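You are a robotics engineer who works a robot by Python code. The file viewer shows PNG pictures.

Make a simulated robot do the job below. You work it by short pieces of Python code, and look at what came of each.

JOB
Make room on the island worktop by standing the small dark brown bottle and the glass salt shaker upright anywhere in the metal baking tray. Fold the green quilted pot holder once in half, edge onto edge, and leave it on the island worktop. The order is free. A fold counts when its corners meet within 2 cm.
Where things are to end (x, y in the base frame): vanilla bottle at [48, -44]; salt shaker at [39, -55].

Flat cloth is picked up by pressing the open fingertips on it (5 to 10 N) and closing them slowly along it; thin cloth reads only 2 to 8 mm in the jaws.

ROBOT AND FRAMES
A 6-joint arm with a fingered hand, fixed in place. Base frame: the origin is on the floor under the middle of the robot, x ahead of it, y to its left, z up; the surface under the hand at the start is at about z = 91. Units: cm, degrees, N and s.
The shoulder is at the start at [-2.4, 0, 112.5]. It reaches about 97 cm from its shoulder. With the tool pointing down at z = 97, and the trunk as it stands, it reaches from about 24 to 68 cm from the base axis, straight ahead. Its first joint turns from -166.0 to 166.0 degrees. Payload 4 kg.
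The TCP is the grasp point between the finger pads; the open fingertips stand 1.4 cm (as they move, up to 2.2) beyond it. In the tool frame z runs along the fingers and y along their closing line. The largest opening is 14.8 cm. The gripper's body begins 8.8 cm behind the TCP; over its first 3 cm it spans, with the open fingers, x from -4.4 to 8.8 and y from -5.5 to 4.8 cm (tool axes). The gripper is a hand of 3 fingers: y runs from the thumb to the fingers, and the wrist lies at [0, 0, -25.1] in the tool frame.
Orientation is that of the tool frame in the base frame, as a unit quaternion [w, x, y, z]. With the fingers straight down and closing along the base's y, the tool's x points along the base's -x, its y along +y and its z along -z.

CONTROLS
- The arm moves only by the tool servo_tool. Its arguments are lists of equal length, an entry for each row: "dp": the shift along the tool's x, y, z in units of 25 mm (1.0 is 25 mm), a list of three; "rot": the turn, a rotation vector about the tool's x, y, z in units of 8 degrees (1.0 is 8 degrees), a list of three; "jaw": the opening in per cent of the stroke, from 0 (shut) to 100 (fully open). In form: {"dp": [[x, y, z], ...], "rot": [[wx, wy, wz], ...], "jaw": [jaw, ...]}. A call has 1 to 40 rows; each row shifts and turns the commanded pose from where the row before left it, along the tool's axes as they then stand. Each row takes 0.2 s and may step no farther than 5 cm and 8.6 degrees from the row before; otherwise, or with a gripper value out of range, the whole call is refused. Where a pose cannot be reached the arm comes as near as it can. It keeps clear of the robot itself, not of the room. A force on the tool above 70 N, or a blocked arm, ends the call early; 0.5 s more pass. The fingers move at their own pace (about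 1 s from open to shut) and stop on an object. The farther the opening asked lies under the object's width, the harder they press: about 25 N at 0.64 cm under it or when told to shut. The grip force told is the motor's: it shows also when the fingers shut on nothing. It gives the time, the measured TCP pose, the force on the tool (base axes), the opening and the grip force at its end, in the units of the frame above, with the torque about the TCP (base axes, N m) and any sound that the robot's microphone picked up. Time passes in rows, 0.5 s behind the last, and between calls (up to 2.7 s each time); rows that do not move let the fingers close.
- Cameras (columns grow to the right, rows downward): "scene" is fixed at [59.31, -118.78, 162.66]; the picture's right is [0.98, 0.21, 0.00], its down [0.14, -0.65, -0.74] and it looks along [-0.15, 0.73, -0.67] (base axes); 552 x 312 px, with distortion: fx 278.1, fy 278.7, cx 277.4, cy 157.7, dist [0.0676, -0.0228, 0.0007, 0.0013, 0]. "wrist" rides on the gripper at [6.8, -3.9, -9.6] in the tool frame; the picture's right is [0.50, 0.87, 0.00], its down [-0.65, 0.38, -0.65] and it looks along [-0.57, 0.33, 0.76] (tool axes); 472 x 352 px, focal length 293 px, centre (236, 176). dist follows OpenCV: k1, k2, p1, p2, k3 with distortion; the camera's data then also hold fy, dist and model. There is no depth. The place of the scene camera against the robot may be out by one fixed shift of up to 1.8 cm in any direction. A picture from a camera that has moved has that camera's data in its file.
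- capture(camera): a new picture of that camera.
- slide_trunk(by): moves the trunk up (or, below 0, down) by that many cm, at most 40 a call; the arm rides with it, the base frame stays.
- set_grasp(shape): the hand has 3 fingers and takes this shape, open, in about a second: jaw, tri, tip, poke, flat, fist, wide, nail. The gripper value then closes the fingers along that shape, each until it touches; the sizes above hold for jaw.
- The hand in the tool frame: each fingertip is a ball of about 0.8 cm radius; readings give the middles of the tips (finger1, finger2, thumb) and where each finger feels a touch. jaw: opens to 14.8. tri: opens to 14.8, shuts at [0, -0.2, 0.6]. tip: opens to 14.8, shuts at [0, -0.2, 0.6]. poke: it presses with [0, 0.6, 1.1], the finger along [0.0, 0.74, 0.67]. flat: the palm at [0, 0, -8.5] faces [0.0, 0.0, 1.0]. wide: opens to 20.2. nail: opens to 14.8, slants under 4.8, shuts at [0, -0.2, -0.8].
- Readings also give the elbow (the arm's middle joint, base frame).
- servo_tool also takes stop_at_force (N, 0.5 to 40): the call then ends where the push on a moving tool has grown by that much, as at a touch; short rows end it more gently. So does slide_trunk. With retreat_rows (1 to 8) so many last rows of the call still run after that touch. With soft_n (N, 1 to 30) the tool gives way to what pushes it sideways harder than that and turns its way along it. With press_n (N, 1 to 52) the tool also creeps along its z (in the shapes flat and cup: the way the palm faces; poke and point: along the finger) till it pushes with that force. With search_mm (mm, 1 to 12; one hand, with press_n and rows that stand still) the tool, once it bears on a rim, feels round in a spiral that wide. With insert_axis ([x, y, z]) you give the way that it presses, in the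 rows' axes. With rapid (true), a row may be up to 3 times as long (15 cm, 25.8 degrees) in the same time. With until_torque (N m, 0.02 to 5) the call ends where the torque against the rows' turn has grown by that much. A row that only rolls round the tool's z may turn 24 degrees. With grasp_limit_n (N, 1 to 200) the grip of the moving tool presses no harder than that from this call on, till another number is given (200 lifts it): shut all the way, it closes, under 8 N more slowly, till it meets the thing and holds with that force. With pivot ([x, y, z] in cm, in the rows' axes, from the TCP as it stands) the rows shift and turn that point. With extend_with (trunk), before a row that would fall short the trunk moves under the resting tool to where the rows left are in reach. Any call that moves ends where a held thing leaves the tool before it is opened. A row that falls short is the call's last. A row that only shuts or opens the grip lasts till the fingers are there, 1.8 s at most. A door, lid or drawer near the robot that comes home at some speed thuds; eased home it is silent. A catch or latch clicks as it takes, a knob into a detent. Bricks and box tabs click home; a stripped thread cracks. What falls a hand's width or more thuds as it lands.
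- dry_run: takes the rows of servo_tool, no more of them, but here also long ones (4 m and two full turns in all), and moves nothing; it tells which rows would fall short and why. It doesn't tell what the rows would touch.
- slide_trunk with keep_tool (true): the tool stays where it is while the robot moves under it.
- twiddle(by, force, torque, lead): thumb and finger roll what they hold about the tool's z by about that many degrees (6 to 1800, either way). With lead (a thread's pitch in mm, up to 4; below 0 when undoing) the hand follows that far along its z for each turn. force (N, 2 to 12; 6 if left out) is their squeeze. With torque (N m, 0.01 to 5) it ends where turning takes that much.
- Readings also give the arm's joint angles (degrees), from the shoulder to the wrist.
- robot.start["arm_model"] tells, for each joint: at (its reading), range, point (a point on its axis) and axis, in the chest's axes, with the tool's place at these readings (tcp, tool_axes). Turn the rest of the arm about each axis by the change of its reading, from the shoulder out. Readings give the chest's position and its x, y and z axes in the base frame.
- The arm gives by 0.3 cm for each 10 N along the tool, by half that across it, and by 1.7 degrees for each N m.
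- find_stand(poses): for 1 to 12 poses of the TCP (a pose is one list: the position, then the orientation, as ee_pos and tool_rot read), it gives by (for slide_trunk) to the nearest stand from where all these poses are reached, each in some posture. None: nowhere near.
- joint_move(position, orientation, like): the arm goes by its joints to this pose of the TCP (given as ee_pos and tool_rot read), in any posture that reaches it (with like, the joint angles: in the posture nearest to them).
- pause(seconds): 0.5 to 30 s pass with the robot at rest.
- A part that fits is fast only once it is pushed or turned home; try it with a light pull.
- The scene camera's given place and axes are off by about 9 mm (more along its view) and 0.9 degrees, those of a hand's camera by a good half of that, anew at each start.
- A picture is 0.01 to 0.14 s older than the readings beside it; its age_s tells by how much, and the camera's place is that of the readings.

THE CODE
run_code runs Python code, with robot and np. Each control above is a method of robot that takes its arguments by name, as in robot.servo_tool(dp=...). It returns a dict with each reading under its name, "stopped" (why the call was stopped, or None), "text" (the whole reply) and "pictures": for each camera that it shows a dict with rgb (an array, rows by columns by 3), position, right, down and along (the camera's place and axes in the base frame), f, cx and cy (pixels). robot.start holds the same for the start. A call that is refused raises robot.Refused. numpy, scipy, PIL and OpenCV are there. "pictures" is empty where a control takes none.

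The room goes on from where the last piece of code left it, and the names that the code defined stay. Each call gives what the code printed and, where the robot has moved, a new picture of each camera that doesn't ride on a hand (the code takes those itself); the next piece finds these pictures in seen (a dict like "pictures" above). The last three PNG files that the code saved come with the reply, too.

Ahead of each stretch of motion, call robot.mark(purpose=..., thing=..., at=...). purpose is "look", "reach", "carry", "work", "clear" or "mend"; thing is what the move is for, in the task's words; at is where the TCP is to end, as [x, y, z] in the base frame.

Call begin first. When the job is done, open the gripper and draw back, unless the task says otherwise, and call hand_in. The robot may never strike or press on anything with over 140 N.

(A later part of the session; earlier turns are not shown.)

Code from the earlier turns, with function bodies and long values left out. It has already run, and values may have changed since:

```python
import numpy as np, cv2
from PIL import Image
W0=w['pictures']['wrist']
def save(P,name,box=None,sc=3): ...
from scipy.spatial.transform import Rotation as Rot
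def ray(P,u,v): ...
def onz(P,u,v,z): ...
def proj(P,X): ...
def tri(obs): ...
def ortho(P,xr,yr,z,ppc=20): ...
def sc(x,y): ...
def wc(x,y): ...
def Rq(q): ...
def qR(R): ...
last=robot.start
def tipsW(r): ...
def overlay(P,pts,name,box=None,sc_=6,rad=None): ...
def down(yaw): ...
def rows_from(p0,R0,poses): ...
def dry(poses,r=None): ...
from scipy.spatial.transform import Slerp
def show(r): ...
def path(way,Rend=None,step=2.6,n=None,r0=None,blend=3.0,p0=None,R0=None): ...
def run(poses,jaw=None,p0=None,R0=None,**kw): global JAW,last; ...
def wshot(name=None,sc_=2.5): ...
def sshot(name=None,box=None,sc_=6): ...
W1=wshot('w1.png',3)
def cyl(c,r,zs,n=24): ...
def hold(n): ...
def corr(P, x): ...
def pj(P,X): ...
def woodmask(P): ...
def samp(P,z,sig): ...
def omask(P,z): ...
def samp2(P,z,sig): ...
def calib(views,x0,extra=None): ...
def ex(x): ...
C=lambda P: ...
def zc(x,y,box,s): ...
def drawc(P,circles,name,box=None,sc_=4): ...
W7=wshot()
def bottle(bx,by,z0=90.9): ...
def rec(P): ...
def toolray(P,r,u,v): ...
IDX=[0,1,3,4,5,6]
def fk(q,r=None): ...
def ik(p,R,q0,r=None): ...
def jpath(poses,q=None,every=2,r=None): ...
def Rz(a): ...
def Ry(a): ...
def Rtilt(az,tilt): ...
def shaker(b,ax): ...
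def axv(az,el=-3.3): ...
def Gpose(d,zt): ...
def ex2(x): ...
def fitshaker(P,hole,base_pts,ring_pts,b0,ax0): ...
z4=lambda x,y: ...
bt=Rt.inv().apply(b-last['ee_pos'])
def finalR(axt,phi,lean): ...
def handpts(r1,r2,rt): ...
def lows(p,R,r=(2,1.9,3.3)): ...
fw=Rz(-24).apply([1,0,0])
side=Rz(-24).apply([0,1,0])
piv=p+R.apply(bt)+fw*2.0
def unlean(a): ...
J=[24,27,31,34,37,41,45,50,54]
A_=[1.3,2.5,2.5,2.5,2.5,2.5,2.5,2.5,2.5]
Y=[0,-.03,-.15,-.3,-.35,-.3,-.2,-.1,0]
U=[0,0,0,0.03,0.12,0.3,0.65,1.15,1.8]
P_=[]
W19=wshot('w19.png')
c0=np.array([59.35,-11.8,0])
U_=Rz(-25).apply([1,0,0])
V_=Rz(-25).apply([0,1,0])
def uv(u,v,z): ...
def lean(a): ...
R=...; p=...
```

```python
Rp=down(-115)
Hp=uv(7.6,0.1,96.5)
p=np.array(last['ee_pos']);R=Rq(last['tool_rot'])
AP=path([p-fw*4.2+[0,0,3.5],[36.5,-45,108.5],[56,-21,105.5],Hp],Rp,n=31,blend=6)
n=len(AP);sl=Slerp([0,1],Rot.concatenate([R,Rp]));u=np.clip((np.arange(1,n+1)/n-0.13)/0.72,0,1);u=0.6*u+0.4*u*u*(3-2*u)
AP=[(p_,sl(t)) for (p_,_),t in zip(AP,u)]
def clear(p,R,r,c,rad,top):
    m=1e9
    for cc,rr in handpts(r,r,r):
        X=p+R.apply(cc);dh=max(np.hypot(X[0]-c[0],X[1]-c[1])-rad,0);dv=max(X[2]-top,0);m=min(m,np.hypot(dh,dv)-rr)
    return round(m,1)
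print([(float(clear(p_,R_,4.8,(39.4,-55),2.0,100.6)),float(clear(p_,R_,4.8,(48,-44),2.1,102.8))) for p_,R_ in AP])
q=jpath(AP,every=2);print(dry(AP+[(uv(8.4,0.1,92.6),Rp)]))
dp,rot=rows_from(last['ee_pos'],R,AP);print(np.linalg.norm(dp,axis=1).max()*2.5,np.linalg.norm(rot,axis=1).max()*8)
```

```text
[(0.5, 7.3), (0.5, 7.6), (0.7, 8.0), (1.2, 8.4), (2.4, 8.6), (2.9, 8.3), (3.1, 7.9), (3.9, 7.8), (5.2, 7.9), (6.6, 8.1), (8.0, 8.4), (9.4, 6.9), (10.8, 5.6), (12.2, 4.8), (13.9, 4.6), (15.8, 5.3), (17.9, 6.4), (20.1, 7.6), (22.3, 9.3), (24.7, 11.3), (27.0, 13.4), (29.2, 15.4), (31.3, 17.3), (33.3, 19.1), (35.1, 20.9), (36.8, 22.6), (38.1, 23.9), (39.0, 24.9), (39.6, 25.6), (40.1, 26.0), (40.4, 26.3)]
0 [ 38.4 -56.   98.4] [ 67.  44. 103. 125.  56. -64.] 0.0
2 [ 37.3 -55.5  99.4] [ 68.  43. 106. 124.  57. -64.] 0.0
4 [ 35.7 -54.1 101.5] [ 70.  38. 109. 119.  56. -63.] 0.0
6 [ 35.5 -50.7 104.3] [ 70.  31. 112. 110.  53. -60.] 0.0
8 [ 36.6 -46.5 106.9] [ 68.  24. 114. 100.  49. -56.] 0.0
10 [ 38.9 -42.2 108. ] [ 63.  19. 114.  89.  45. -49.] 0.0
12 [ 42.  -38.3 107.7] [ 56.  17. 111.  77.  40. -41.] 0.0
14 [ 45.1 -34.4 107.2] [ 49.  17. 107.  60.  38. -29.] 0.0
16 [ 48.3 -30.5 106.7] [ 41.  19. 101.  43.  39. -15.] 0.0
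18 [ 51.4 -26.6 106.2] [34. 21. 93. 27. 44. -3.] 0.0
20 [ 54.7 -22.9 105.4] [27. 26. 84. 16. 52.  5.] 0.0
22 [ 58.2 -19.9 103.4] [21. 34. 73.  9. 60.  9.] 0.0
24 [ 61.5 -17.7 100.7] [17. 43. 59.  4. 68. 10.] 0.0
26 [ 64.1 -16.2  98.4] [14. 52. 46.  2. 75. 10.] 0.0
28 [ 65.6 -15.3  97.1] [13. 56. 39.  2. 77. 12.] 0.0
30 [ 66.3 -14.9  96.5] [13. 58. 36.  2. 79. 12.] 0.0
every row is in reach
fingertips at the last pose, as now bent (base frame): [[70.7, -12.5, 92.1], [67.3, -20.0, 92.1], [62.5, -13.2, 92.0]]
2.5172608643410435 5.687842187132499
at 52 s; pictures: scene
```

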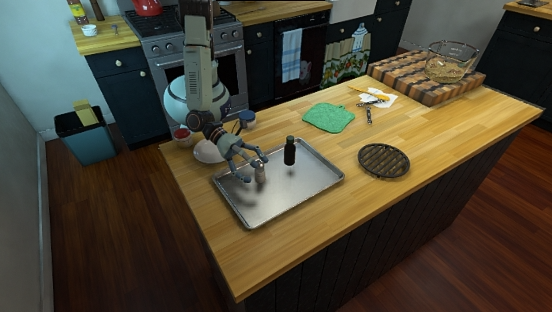

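```python
robot.mark(purpose="reach",thing="green quilted pot holder",at=list(uv(8.2,0.1,93)))
n=len(AP);J=np.interp(np.arange(n),[0,2,12,24,n],[57,60,60,42,42])
r=run(AP,jaw=list(J))
W20=wshot('w20.png',3);S20=sshot('s20.png',(230,60,390,200),7)
Image.fromarray(ortho(C(W20),(52,78),(-27,-3),91.65,40)).save('o1.png')
print(tipsW(last))
```

```text
{'stopped': None, 'time_s': 58.6, 'ee_pos': [66.02, -14.92, 96.58], 'tool_rot': [0.0, 0.843, 0.538, -0.002], 'ft_force': [-0.5, 0.4, 0.1], 'torque': [-0.03, 0.0, -0.04], 'finger_gap': 6.18, 'grasp_force': 0.1, 'fingertips': [[3.39, 2.07, 0.57], [-3.44, 1.96, 0.57], [-0.02, -3.86, 0.64]]}
{"joints allow a turn about the tool's z of": [160.0, -180.0]}
[[ 69.32 -12.72  95.99]
 [ 66.35 -18.87  96.02]
 [ 62.51 -13.31  95.95]]
at 59 s; pictures: scene, w20.png, s20.png, o1.png
```

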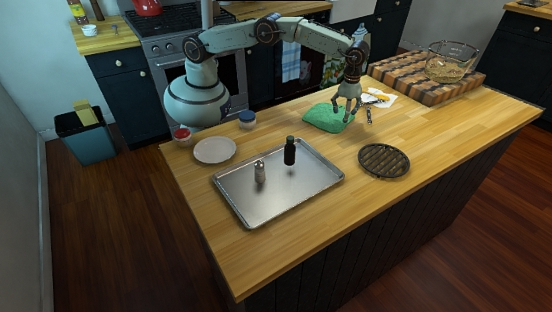

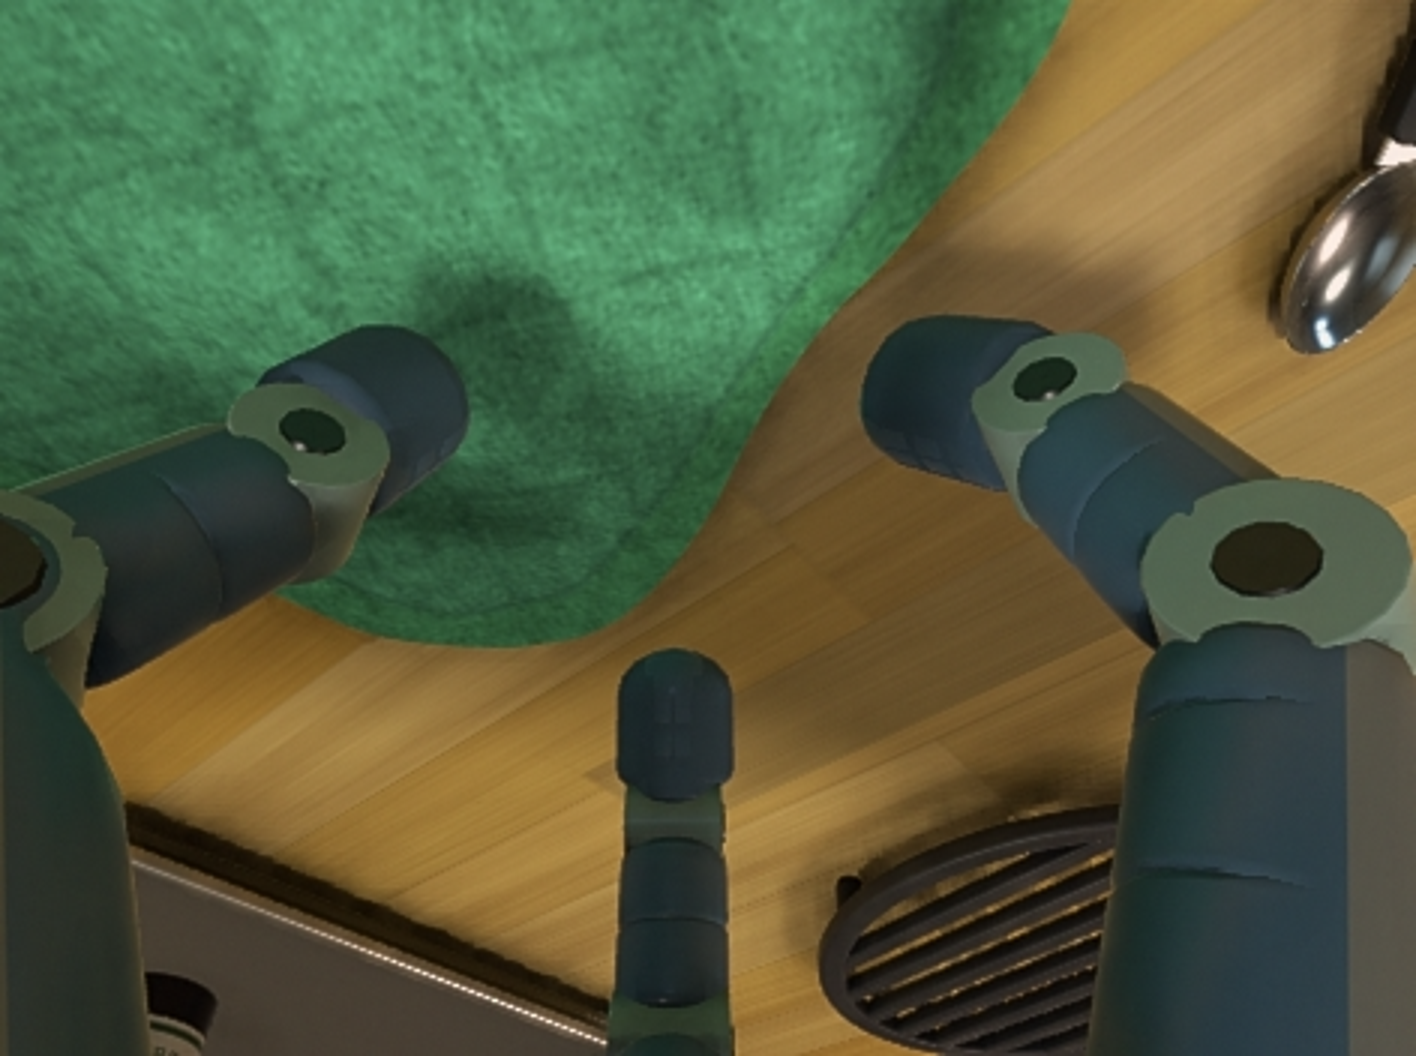

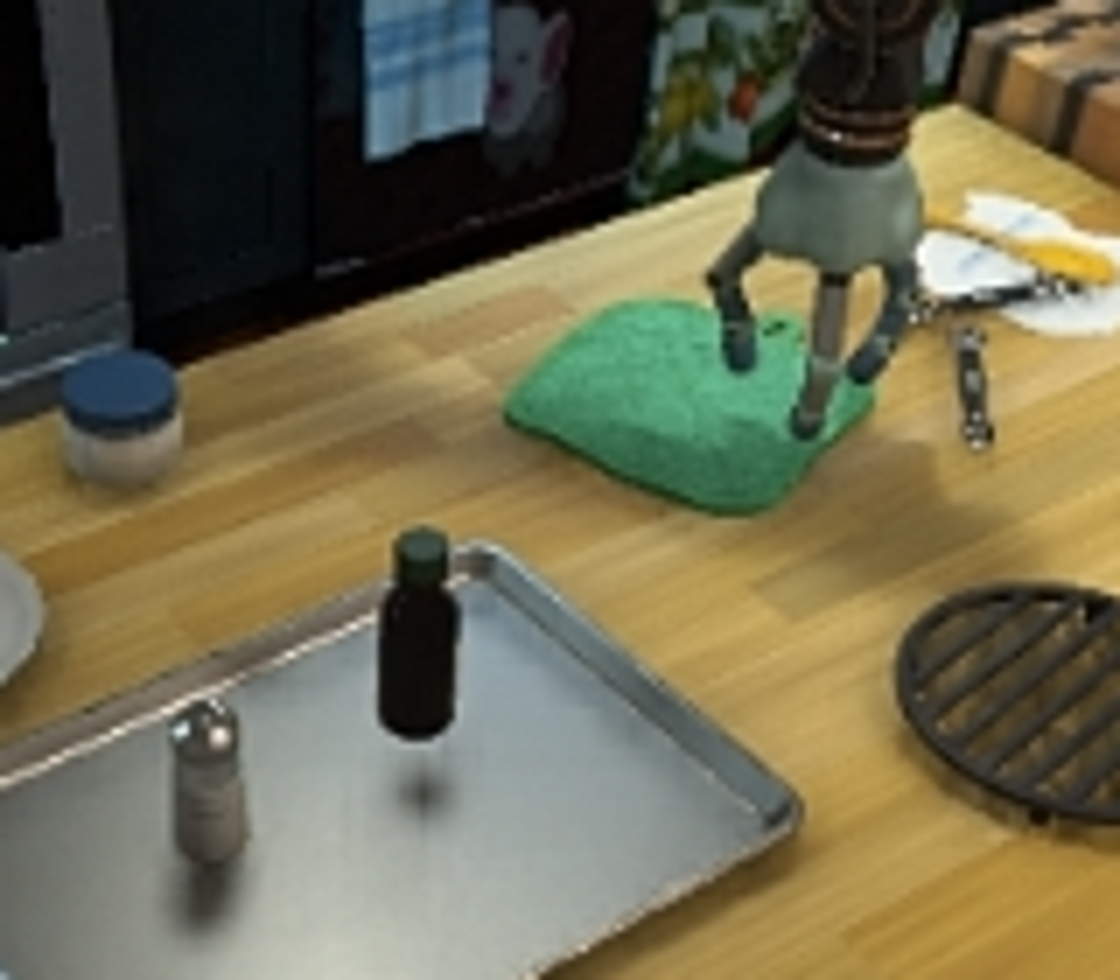

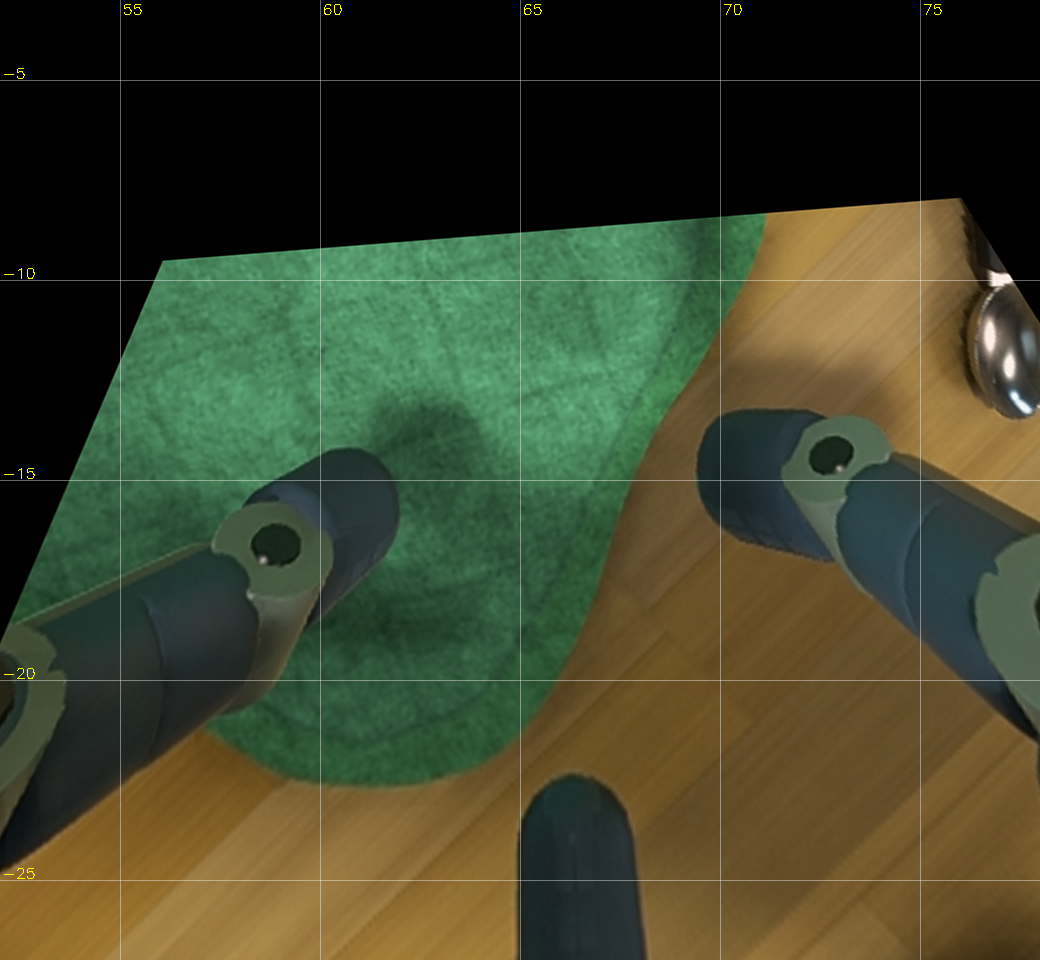

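```python
Rp=down(-113)
tg=uv(7.9,0.1,93.7)
robot.mark(purpose="reach",thing="green quilted pot holder",at=list(uv(7.9,0.1,92.9)))
P_=path([tg],Rp,n=4)+[(tg-[0,0,z],Rp) for z in np.arange(0.2,1.5,0.15)]
r=run(P_,jaw=[41.5,41,40.5]+[40]*(len(P_)-3),stop_at_force=5)
print(tipsW(last));W21=wshot('w21.png',3)
```

```text
{'stopped': "stopped in row 12: the force on the tool changed by as much as was asked; the commanded pose now lies on the row's line, as far along as the tool got", 'time_s': 61.8, 'ee_pos': [66.59, -15.05, 92.83], 'tool_rot': [0.001, 0.834, 0.551, 0.001], 'ft_force': [-0.7, -0.6, 1.8], 'torque': [0.01, 0.03, 0.05], 'finger_gap': 5.92, 'grasp_force': 0.1, 'fingertips': [[3.24, 1.84, 0.55], [-3.32, 1.92, 0.57], [-0.01, -3.89, 0.57]]}
{"joints allow a turn about the tool's z of": [160.0, -180.0], 'stopped in row 12': "the force on the tool changed by as much as was asked; the commanded pose now lies on the row's line, as far along as the tool got"}
[[ 69.56 -12.79  92.29]
 [ 67.06 -18.86  92.26]
 [ 63.01 -13.53  92.25]]
at 62 s; pictures: scene, w21.png
```

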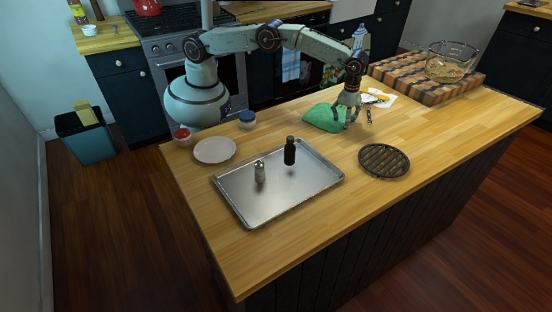

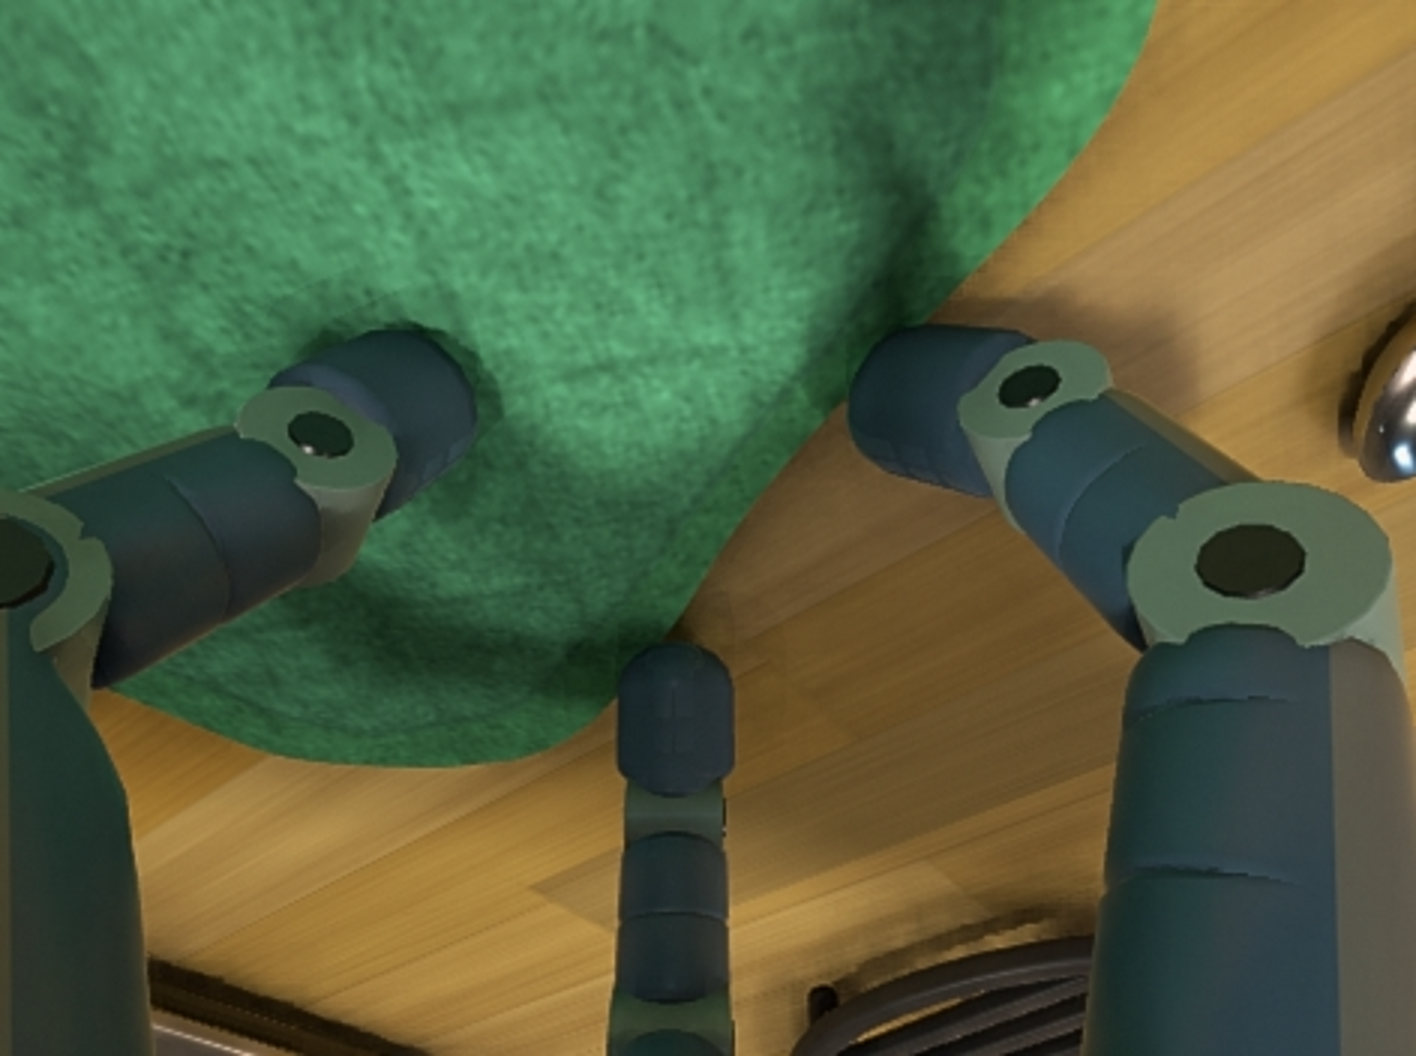

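```python
robot.mark(purpose="work",thing="green quilted pot holder",at=list(uv(7.9,0.1,92.6)))
J=[40,40,40,37,34,31,28,25,22,19]
r=run(hold(len(J)),jaw=J,press_n=7)
print(r['text']);W22=wshot('w22.png',3);S22=sshot('s22.png',(290,80,380,150),12)
```

```text
{'stopped': 'stopped in row 5: the held thing left the tool; the commanded pose is now the measured one', 'time_s': 63.6, 'ee_pos': [66.71, -14.98, 93.03], 'tool_rot': [0.002, 0.834, 0.552, 0.001], 'ft_force': [2.2, -1.7, 9.1], 'torque': [0.06, 0.11, 0.0], 'finger_gap': 4.96, 'grasp_force': 0.1, 'fingertips': [[2.7, 1.43, 0.52], [-2.67, 1.47, 0.38], [-0.04, -3.29, 0.61]]}
{'mean force': [-0.49, -0.18, 4.57], "joints allow a turn about the tool's z of": [160.0, -180.0], 'stopped in row 5': 'the held thing left the tool; the commanded pose is now the measured one'}
time_s: 63.6
ee_pos: [66.71, -14.98, 93.03]
tool_rot: [0.002, 0.834, 0.552, 0.001]
ft_force: [2.2, -1.7, 9.1]
mean force: [-0.49, -0.18, 4.57]
torque: [0.06, 0.11, 0.0]
finger_gap: 4.96
grasp_force: 0.1
shape: jaw
fingertips: [[2.7, 1.43, 0.52], [-2.67, 1.47, 0.38], [-0.04, -3.29, 0.61]]
joint angles: [12.5, 61.1, 0.0, 35.5, 1.7, 75.7, 10.3]
elbow: [33.04, -7.26, 122.84]
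joints allow a turn about the tool's z of: [160.0, -180.0]
trunk travel left (down, up): [-27.5, 4.2]
chest position: [-5.41, 0.08, 113.05]
chest axes: [[0.9913, 0.0, -0.1317], [0.0, 1.0, 0.0], [0.1317, 0.0, 0.9913]]
stopped in row 5: the held thing left the tool; the commanded pose is now the measured one
at 64 s; pictures: scene, w22.png, s22.png
```

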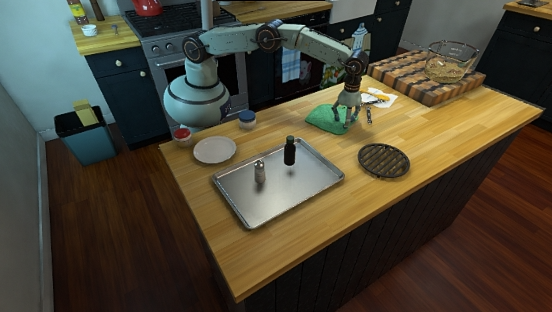

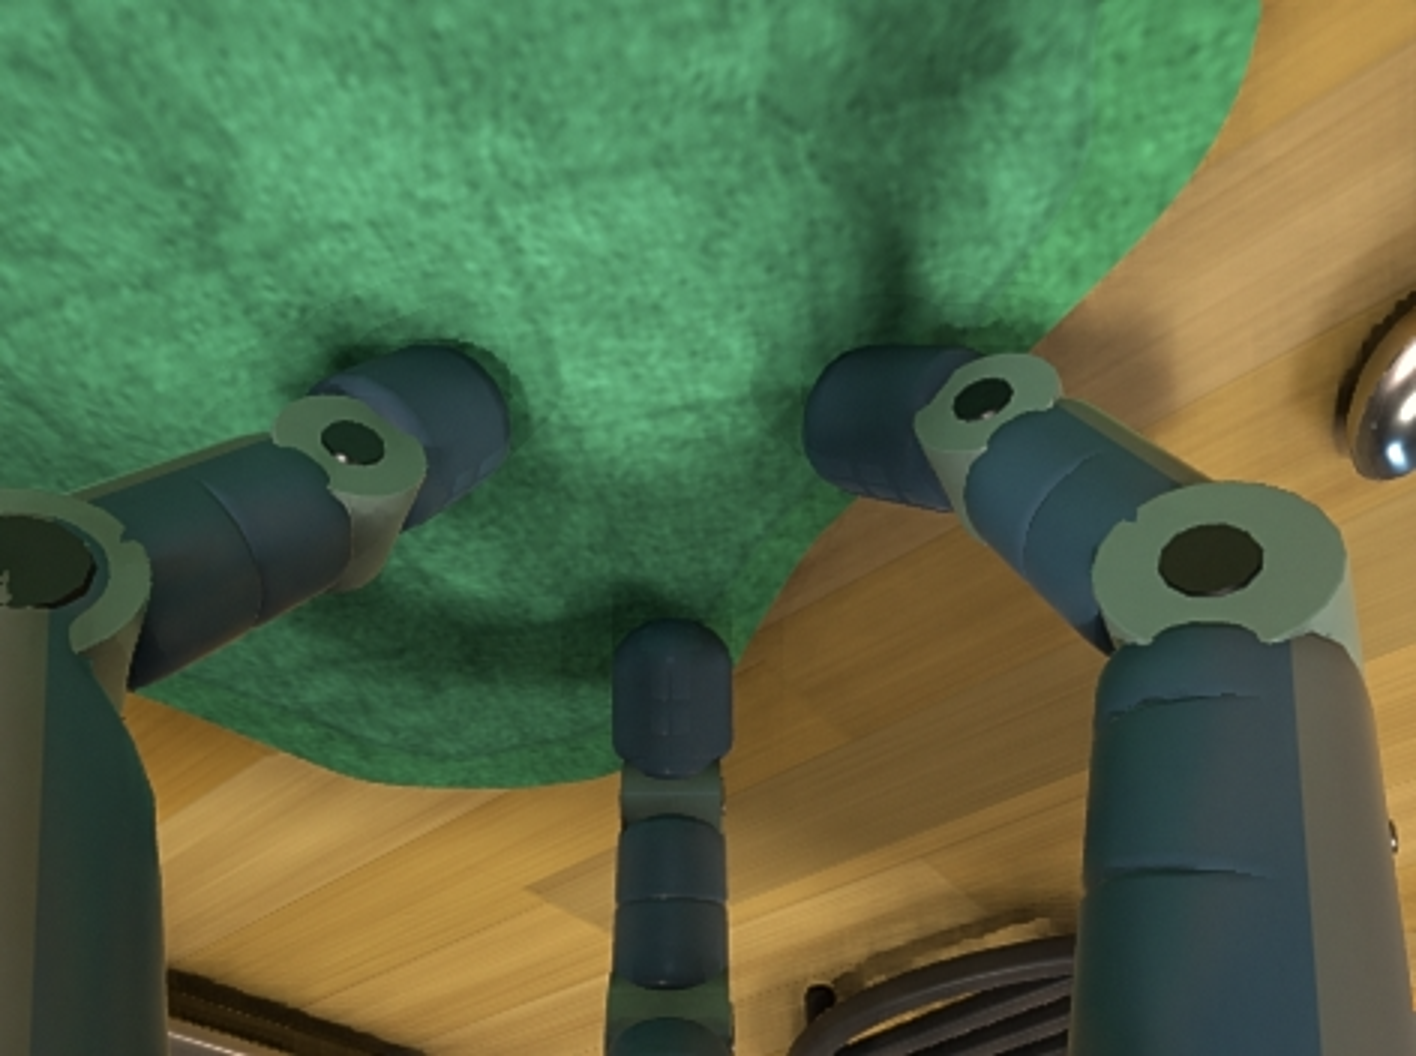

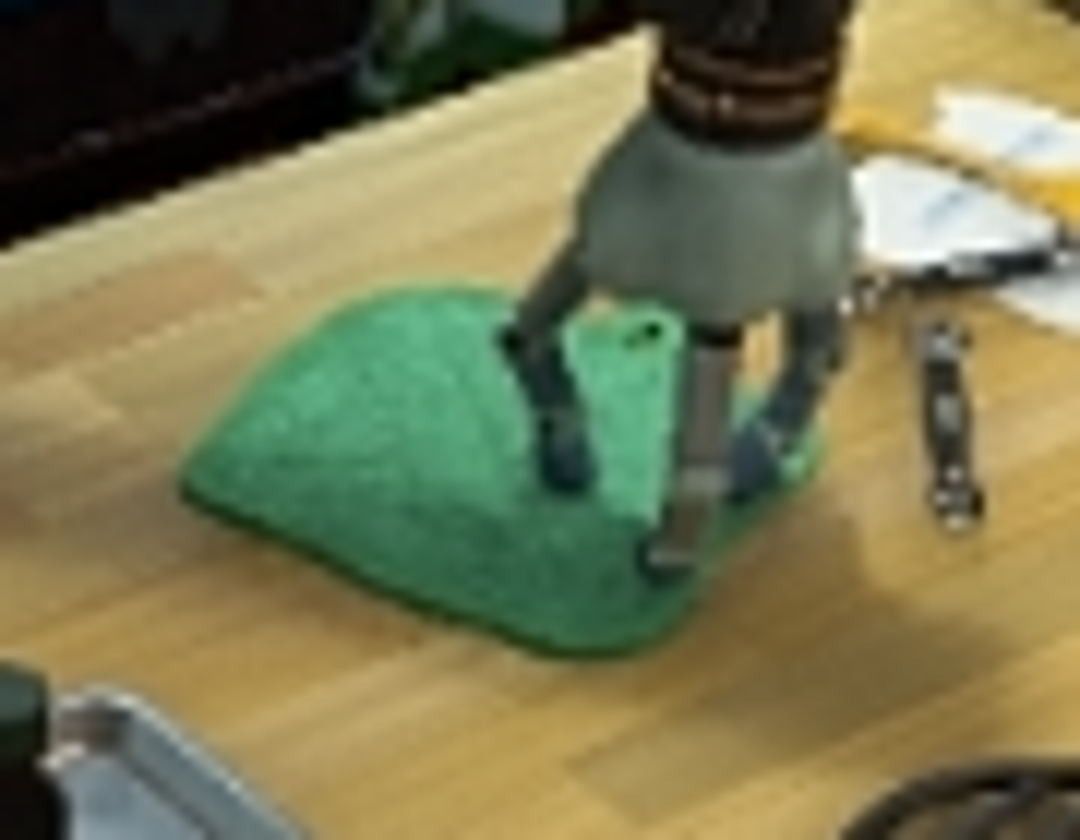

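```python
JAW=34
J=[31,28,25,22,19]
r=run(hold(len(J)),jaw=J,press_n=7)
W23=wshot('w23.png',3);S23=sshot('s23.png',(290,80,380,150),12)
```

```text
{'stopped': 'stopped in row 2: the held thing left the tool; the commanded pose is now the measured one', 'time_s': 64.9, 'ee_pos': [66.6, -14.88, 92.85], 'tool_rot': [0.002, 0.834, 0.552, 0.001], 'ft_force': [0.4, 0.4, 7.2], 'torque': [0.0, 0.0, -0.01], 'finger_gap': 3.83, 'grasp_force': 0.0, 'fingertips': [[2.29, 1.35, 0.5], [-2.19, 1.13, 0.52], [0.01, -2.62, 0.43]]}
{'mean force': [0.02, -0.13, 0.92], "joints allow a turn about the tool's z of": [160.0, -180.0], 'stopped in row 2': 'the held thing left the tool; the commanded pose is now the measured one'}
at 65 s; pictures: scene, w23.png, s23.png
```

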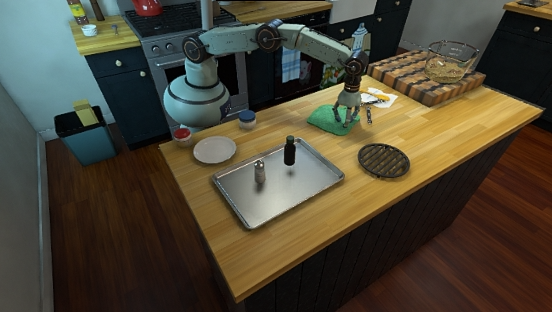

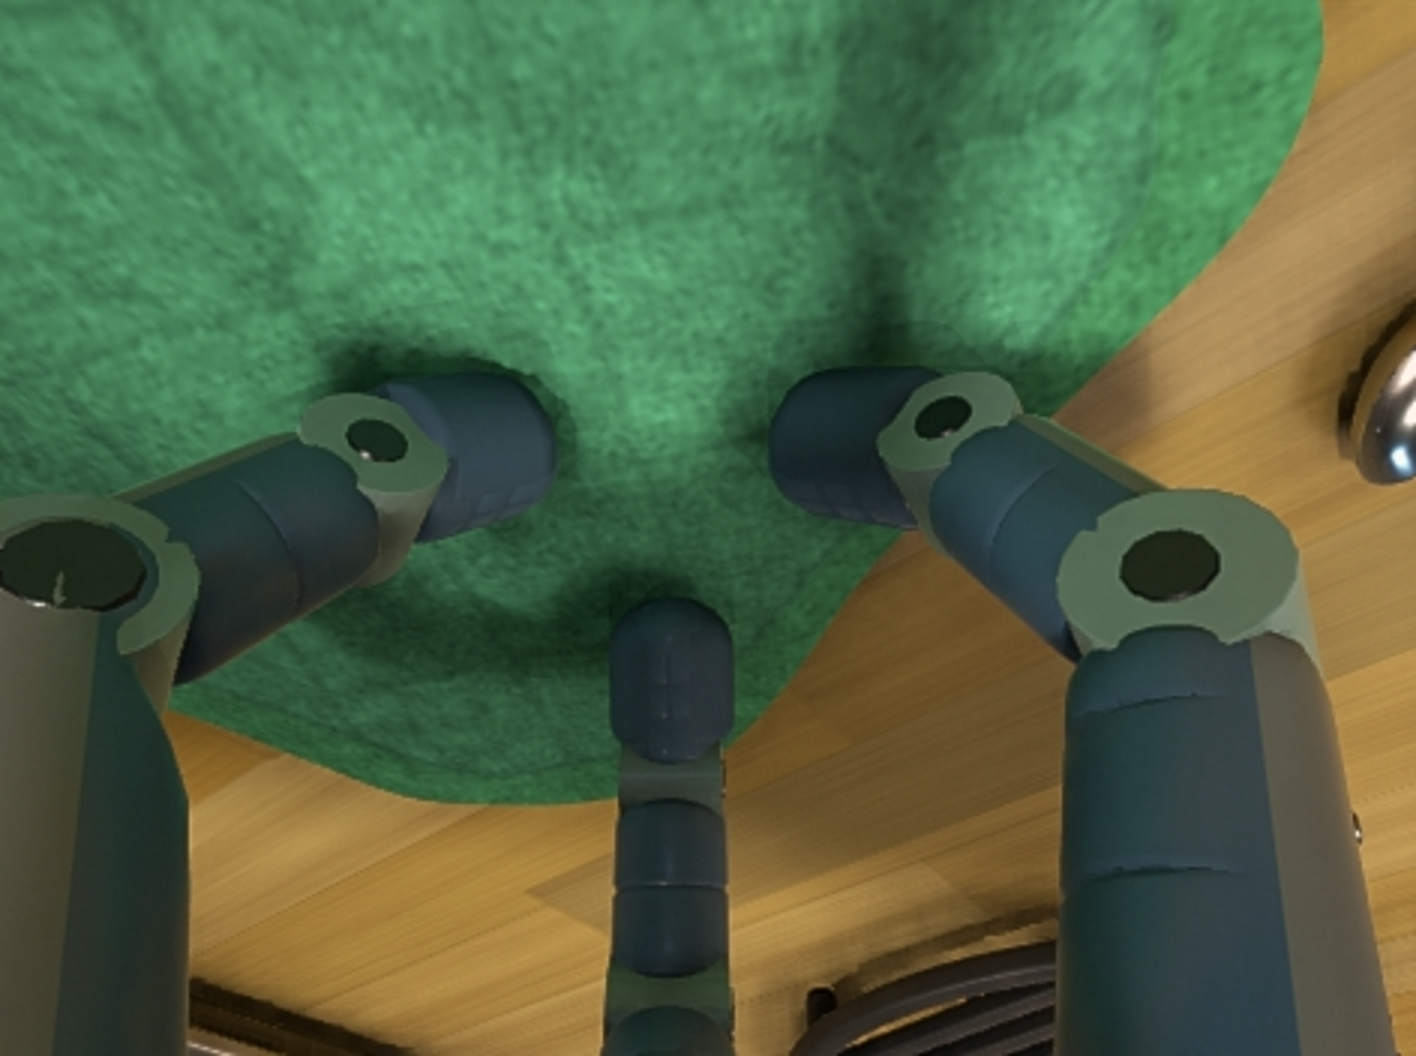

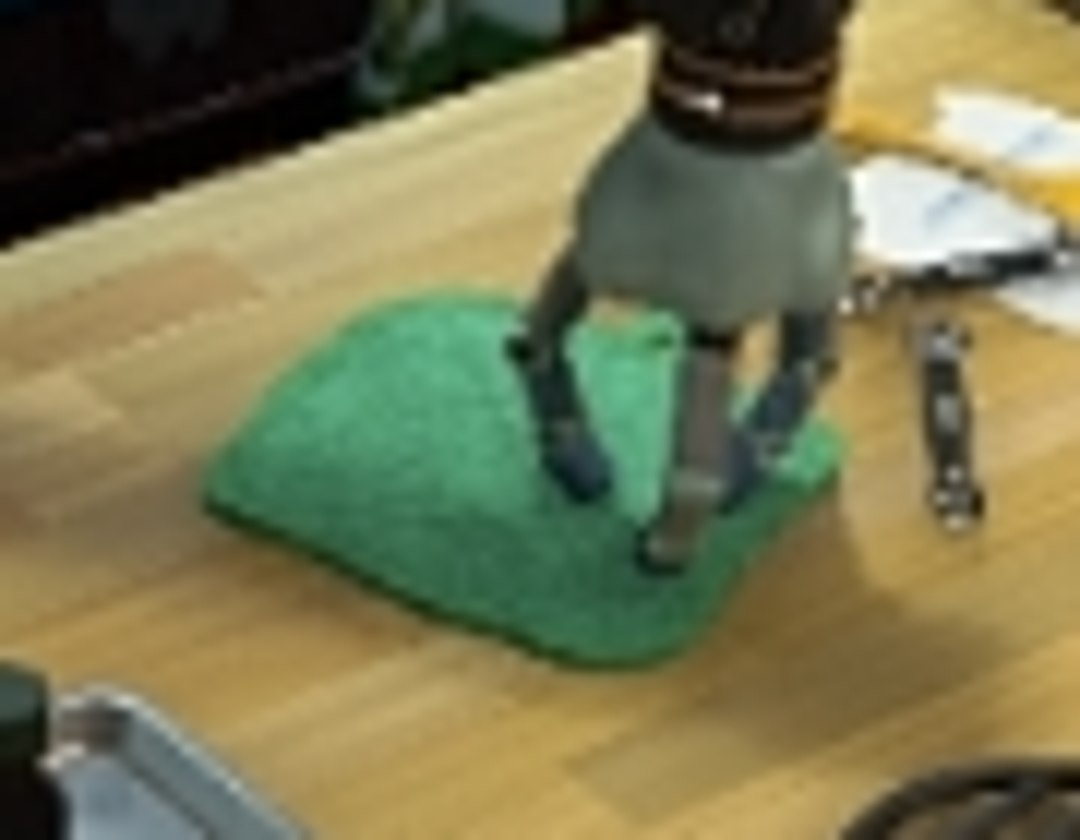

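```python
W24=wshot()
def ortho0(P,xr,yr,z,ppc):
    X,Y=np.meshgrid(np.arange(xr[0],xr[1],1/ppc),np.arange(yr[1],yr[0],-1/ppc));p_=np.stack([X,Y,np.full_like(X,z)],-1);uv_=pj(P,p_).astype('f4')
    uv_[((p_-P['position'])@P['along'])<1]=-50
    return cv2.remap(P['rgb'],uv_[...,0],uv_[...,1],cv2.INTER_CUBIC)
def gmask(im):
    h=cv2.cvtColor(cv2.GaussianBlur(im,(3,3),0),cv2.COLOR_RGB2HSV);return ((h[...,0]>45)&(h[...,0]<82)&(h[...,1]>90)&(h[...,2]>45)).astype('u1')
box=((56,74),(-24,-7));ppc=30
I=[ortho0(C(P),*box,91.65,ppc) for P in (W20,W21,W22,W23,W24)]
def hp(im):
    g=np.log(im[...,1].astype('f4')+5);return cv2.GaussianBlur(g,(0,0),1.5)-cv2.GaussianBlur(g,(0,0),7)
outs=[]
for k in (1,2,3,4):
    a,b=hp(I[0]),hp(I[k]);m=cv2.erode(gmask(I[0]),np.ones((35,35),'u1'),borderValue=0);im=I[k].copy()
    for y in range(20,a.shape[0]-20,30):
        for x in range(20,a.shape[1]-20,30):
            if not m[y,x]: continue
            t=a[y-17:y+18,x-17:x+18];y0,x0=max(y-70,0),max(x-40,0);s=b[y0:y+70,x0:x+95]
            c=cv2.matchTemplate(s,t,cv2.TM_CCOEFF_NORMED);_,mx,_,l=cv2.minMaxLoc(c)
            if mx>0.62: cv2.arrowedLine(im,(x,y),(x0+l[0]+17,y0+l[1]+17),(255,0,0),1,cv2.LINE_AA)
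    outs.append(im)
Image.fromarray(np.concatenate([np.concatenate(outs[:2],1),np.concatenate(outs[2:],1)],0)).save('flow.png')
```

```text
at 65 s; pictures: flow.png
```

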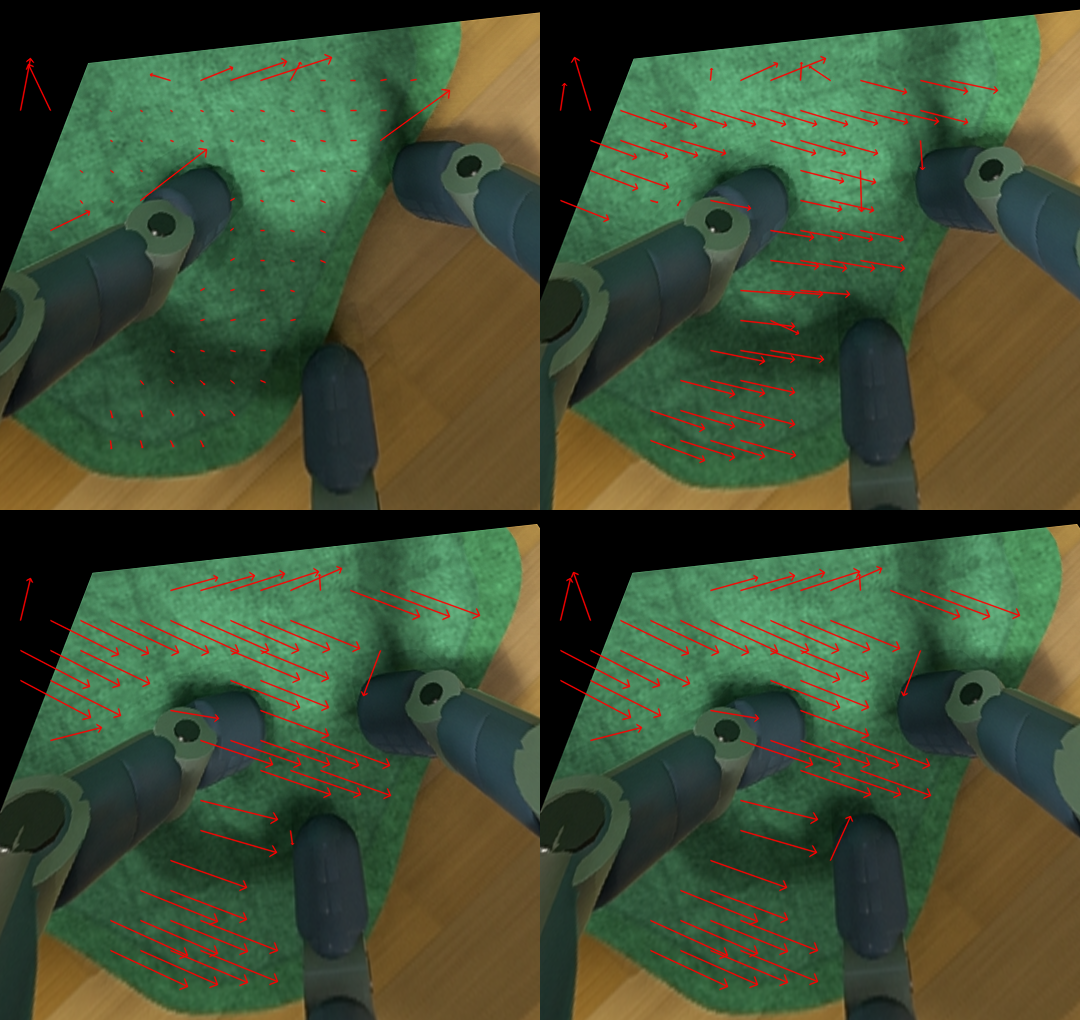

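```python
JAW=28
p=np.array(last['ee_pos']);R=down(-113)
robot.mark(purpose="mend",thing="green quilted pot holder",at=list(p-U_*4))
r=run([(p-U_*d,R) for d in (0,0.15,0.5,1.1,1.8,2.5,3.1,3.6,3.9,4.0)],jaw=28,press_n=4)
W25=wshot('w25.png',3);S25=sshot('s25.png',(290,80,380,150),12)
```

```text
{'stopped': None, 'time_s': 67.4, 'ee_pos': [63.01, -13.28, 92.99], 'tool_rot': [0.0, 0.834, 0.552, 0.0], 'ft_force': [1.4, 0.5, 4.5], 'torque': [-0.03, -0.06, -0.03], 'finger_gap': 4.13, 'grasp_force': 0.1, 'fingertips': [[2.73, 1.46, 0.6], [-2.64, 1.46, 0.58], [0.01, -2.91, 0.57]]}
{"joints allow a turn about the tool's z of": [160.0, -180.0]}
at 67 s; pictures: scene, w25.png, s25.png
```

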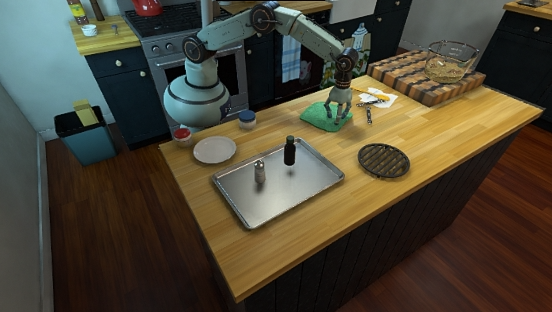

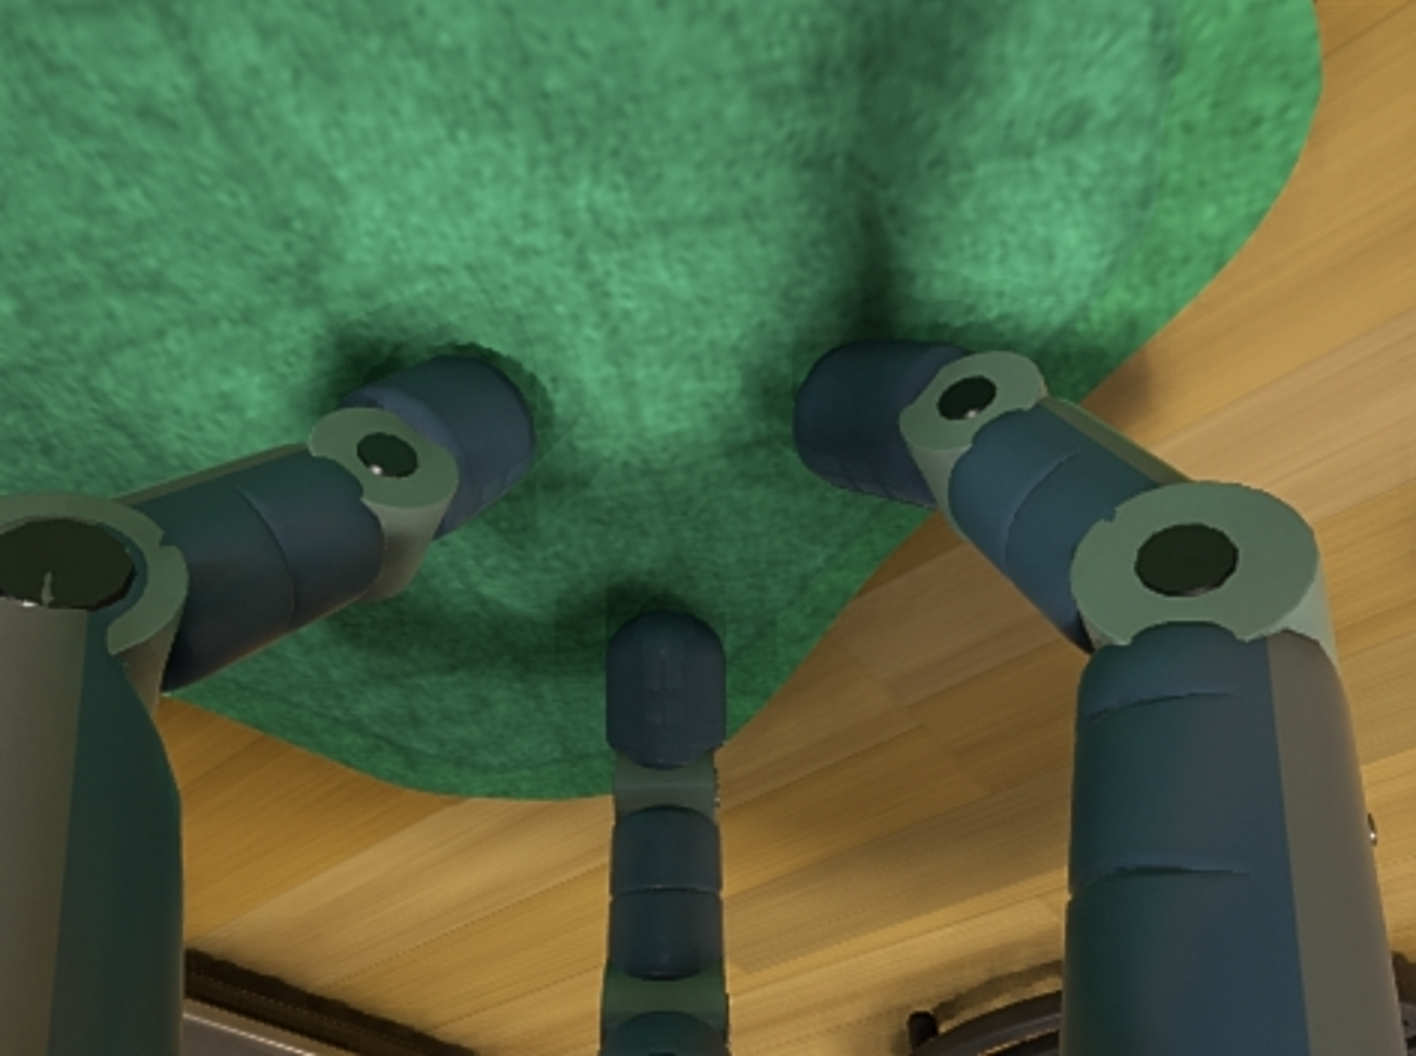

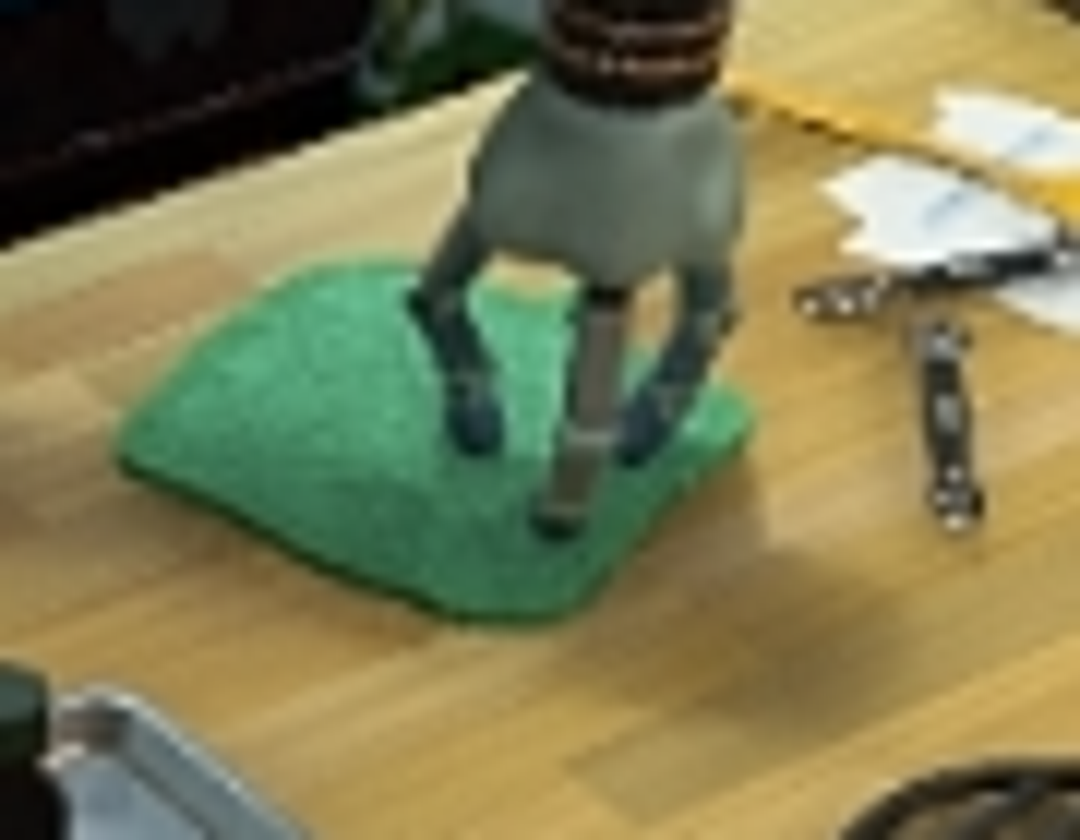

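```python
def orthouv(P,ur,vr,z,ppc,grid=True):
    Uu,Vv=np.meshgrid(np.arange(ur[0],ur[1],1/ppc),np.arange(vr[1],vr[0],-1/ppc));p_=c0+Uu[...,None]*U_+Vv[...,None]*V_+[0,0,z];uv_=pj(P,p_).astype('f4')
    uv_[((p_-P['position'])@P['along'])<1]=-50
    im=cv2.remap(P['rgb'],uv_[...,0],uv_[...,1],cv2.INTER_CUBIC)
    if grid:
        ov=im.copy()
        for g in range(int(np.ceil(ur[0]/2)*2),int(ur[1])+1,2): c_=int((g-ur[0])*ppc);cv2.line(ov,(c_,0),(c_,im.shape[0]),(255,255,255),1)
        for g in range(int(np.ceil(vr[0]/2)*2),int(vr[1])+1,2): r_=int((vr[1]-g)*ppc);cv2.line(ov,(0,r_),(im.shape[1],r_),(255,255,255),1)
        im=cv2.addWeighted(ov,.3,im,.7,0)
        for g in range(int(np.ceil(ur[0]/2)*2),int(ur[1])+1,2): cv2.putText(im,str(g),(int((g-ur[0])*ppc)+2,12),0,.45,(255,255,0),1)
        for g in range(int(np.ceil(vr[0]/2)*2),int(vr[1])+1,2): cv2.putText(im,str(g),(2,int((vr[1]-g)*ppc)-2),0,.45,(255,255,0),1)
    return im
def touv(X): X=np.atleast_2d(X)-c0;return np.stack([X@U_,X@V_,X[:,2]],1)
Image.fromarray(np.concatenate([orthouv(C(W25),(-4,12),(-12,12),91.65,36),orthouv(C(W0),(-12,12),(-12,12),91.65,36)],1)).save('o1.png')
print(touv(tipsW(last)),touv(last['ee_pos']))
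```

```text
[[ 5.31  2.98 92.39]
 [ 5.49 -2.38 92.41]
 [ 1.03  0.11 92.42]] [[ 3.94  0.21 92.99]]
at 67 s; pictures: o1.png
```

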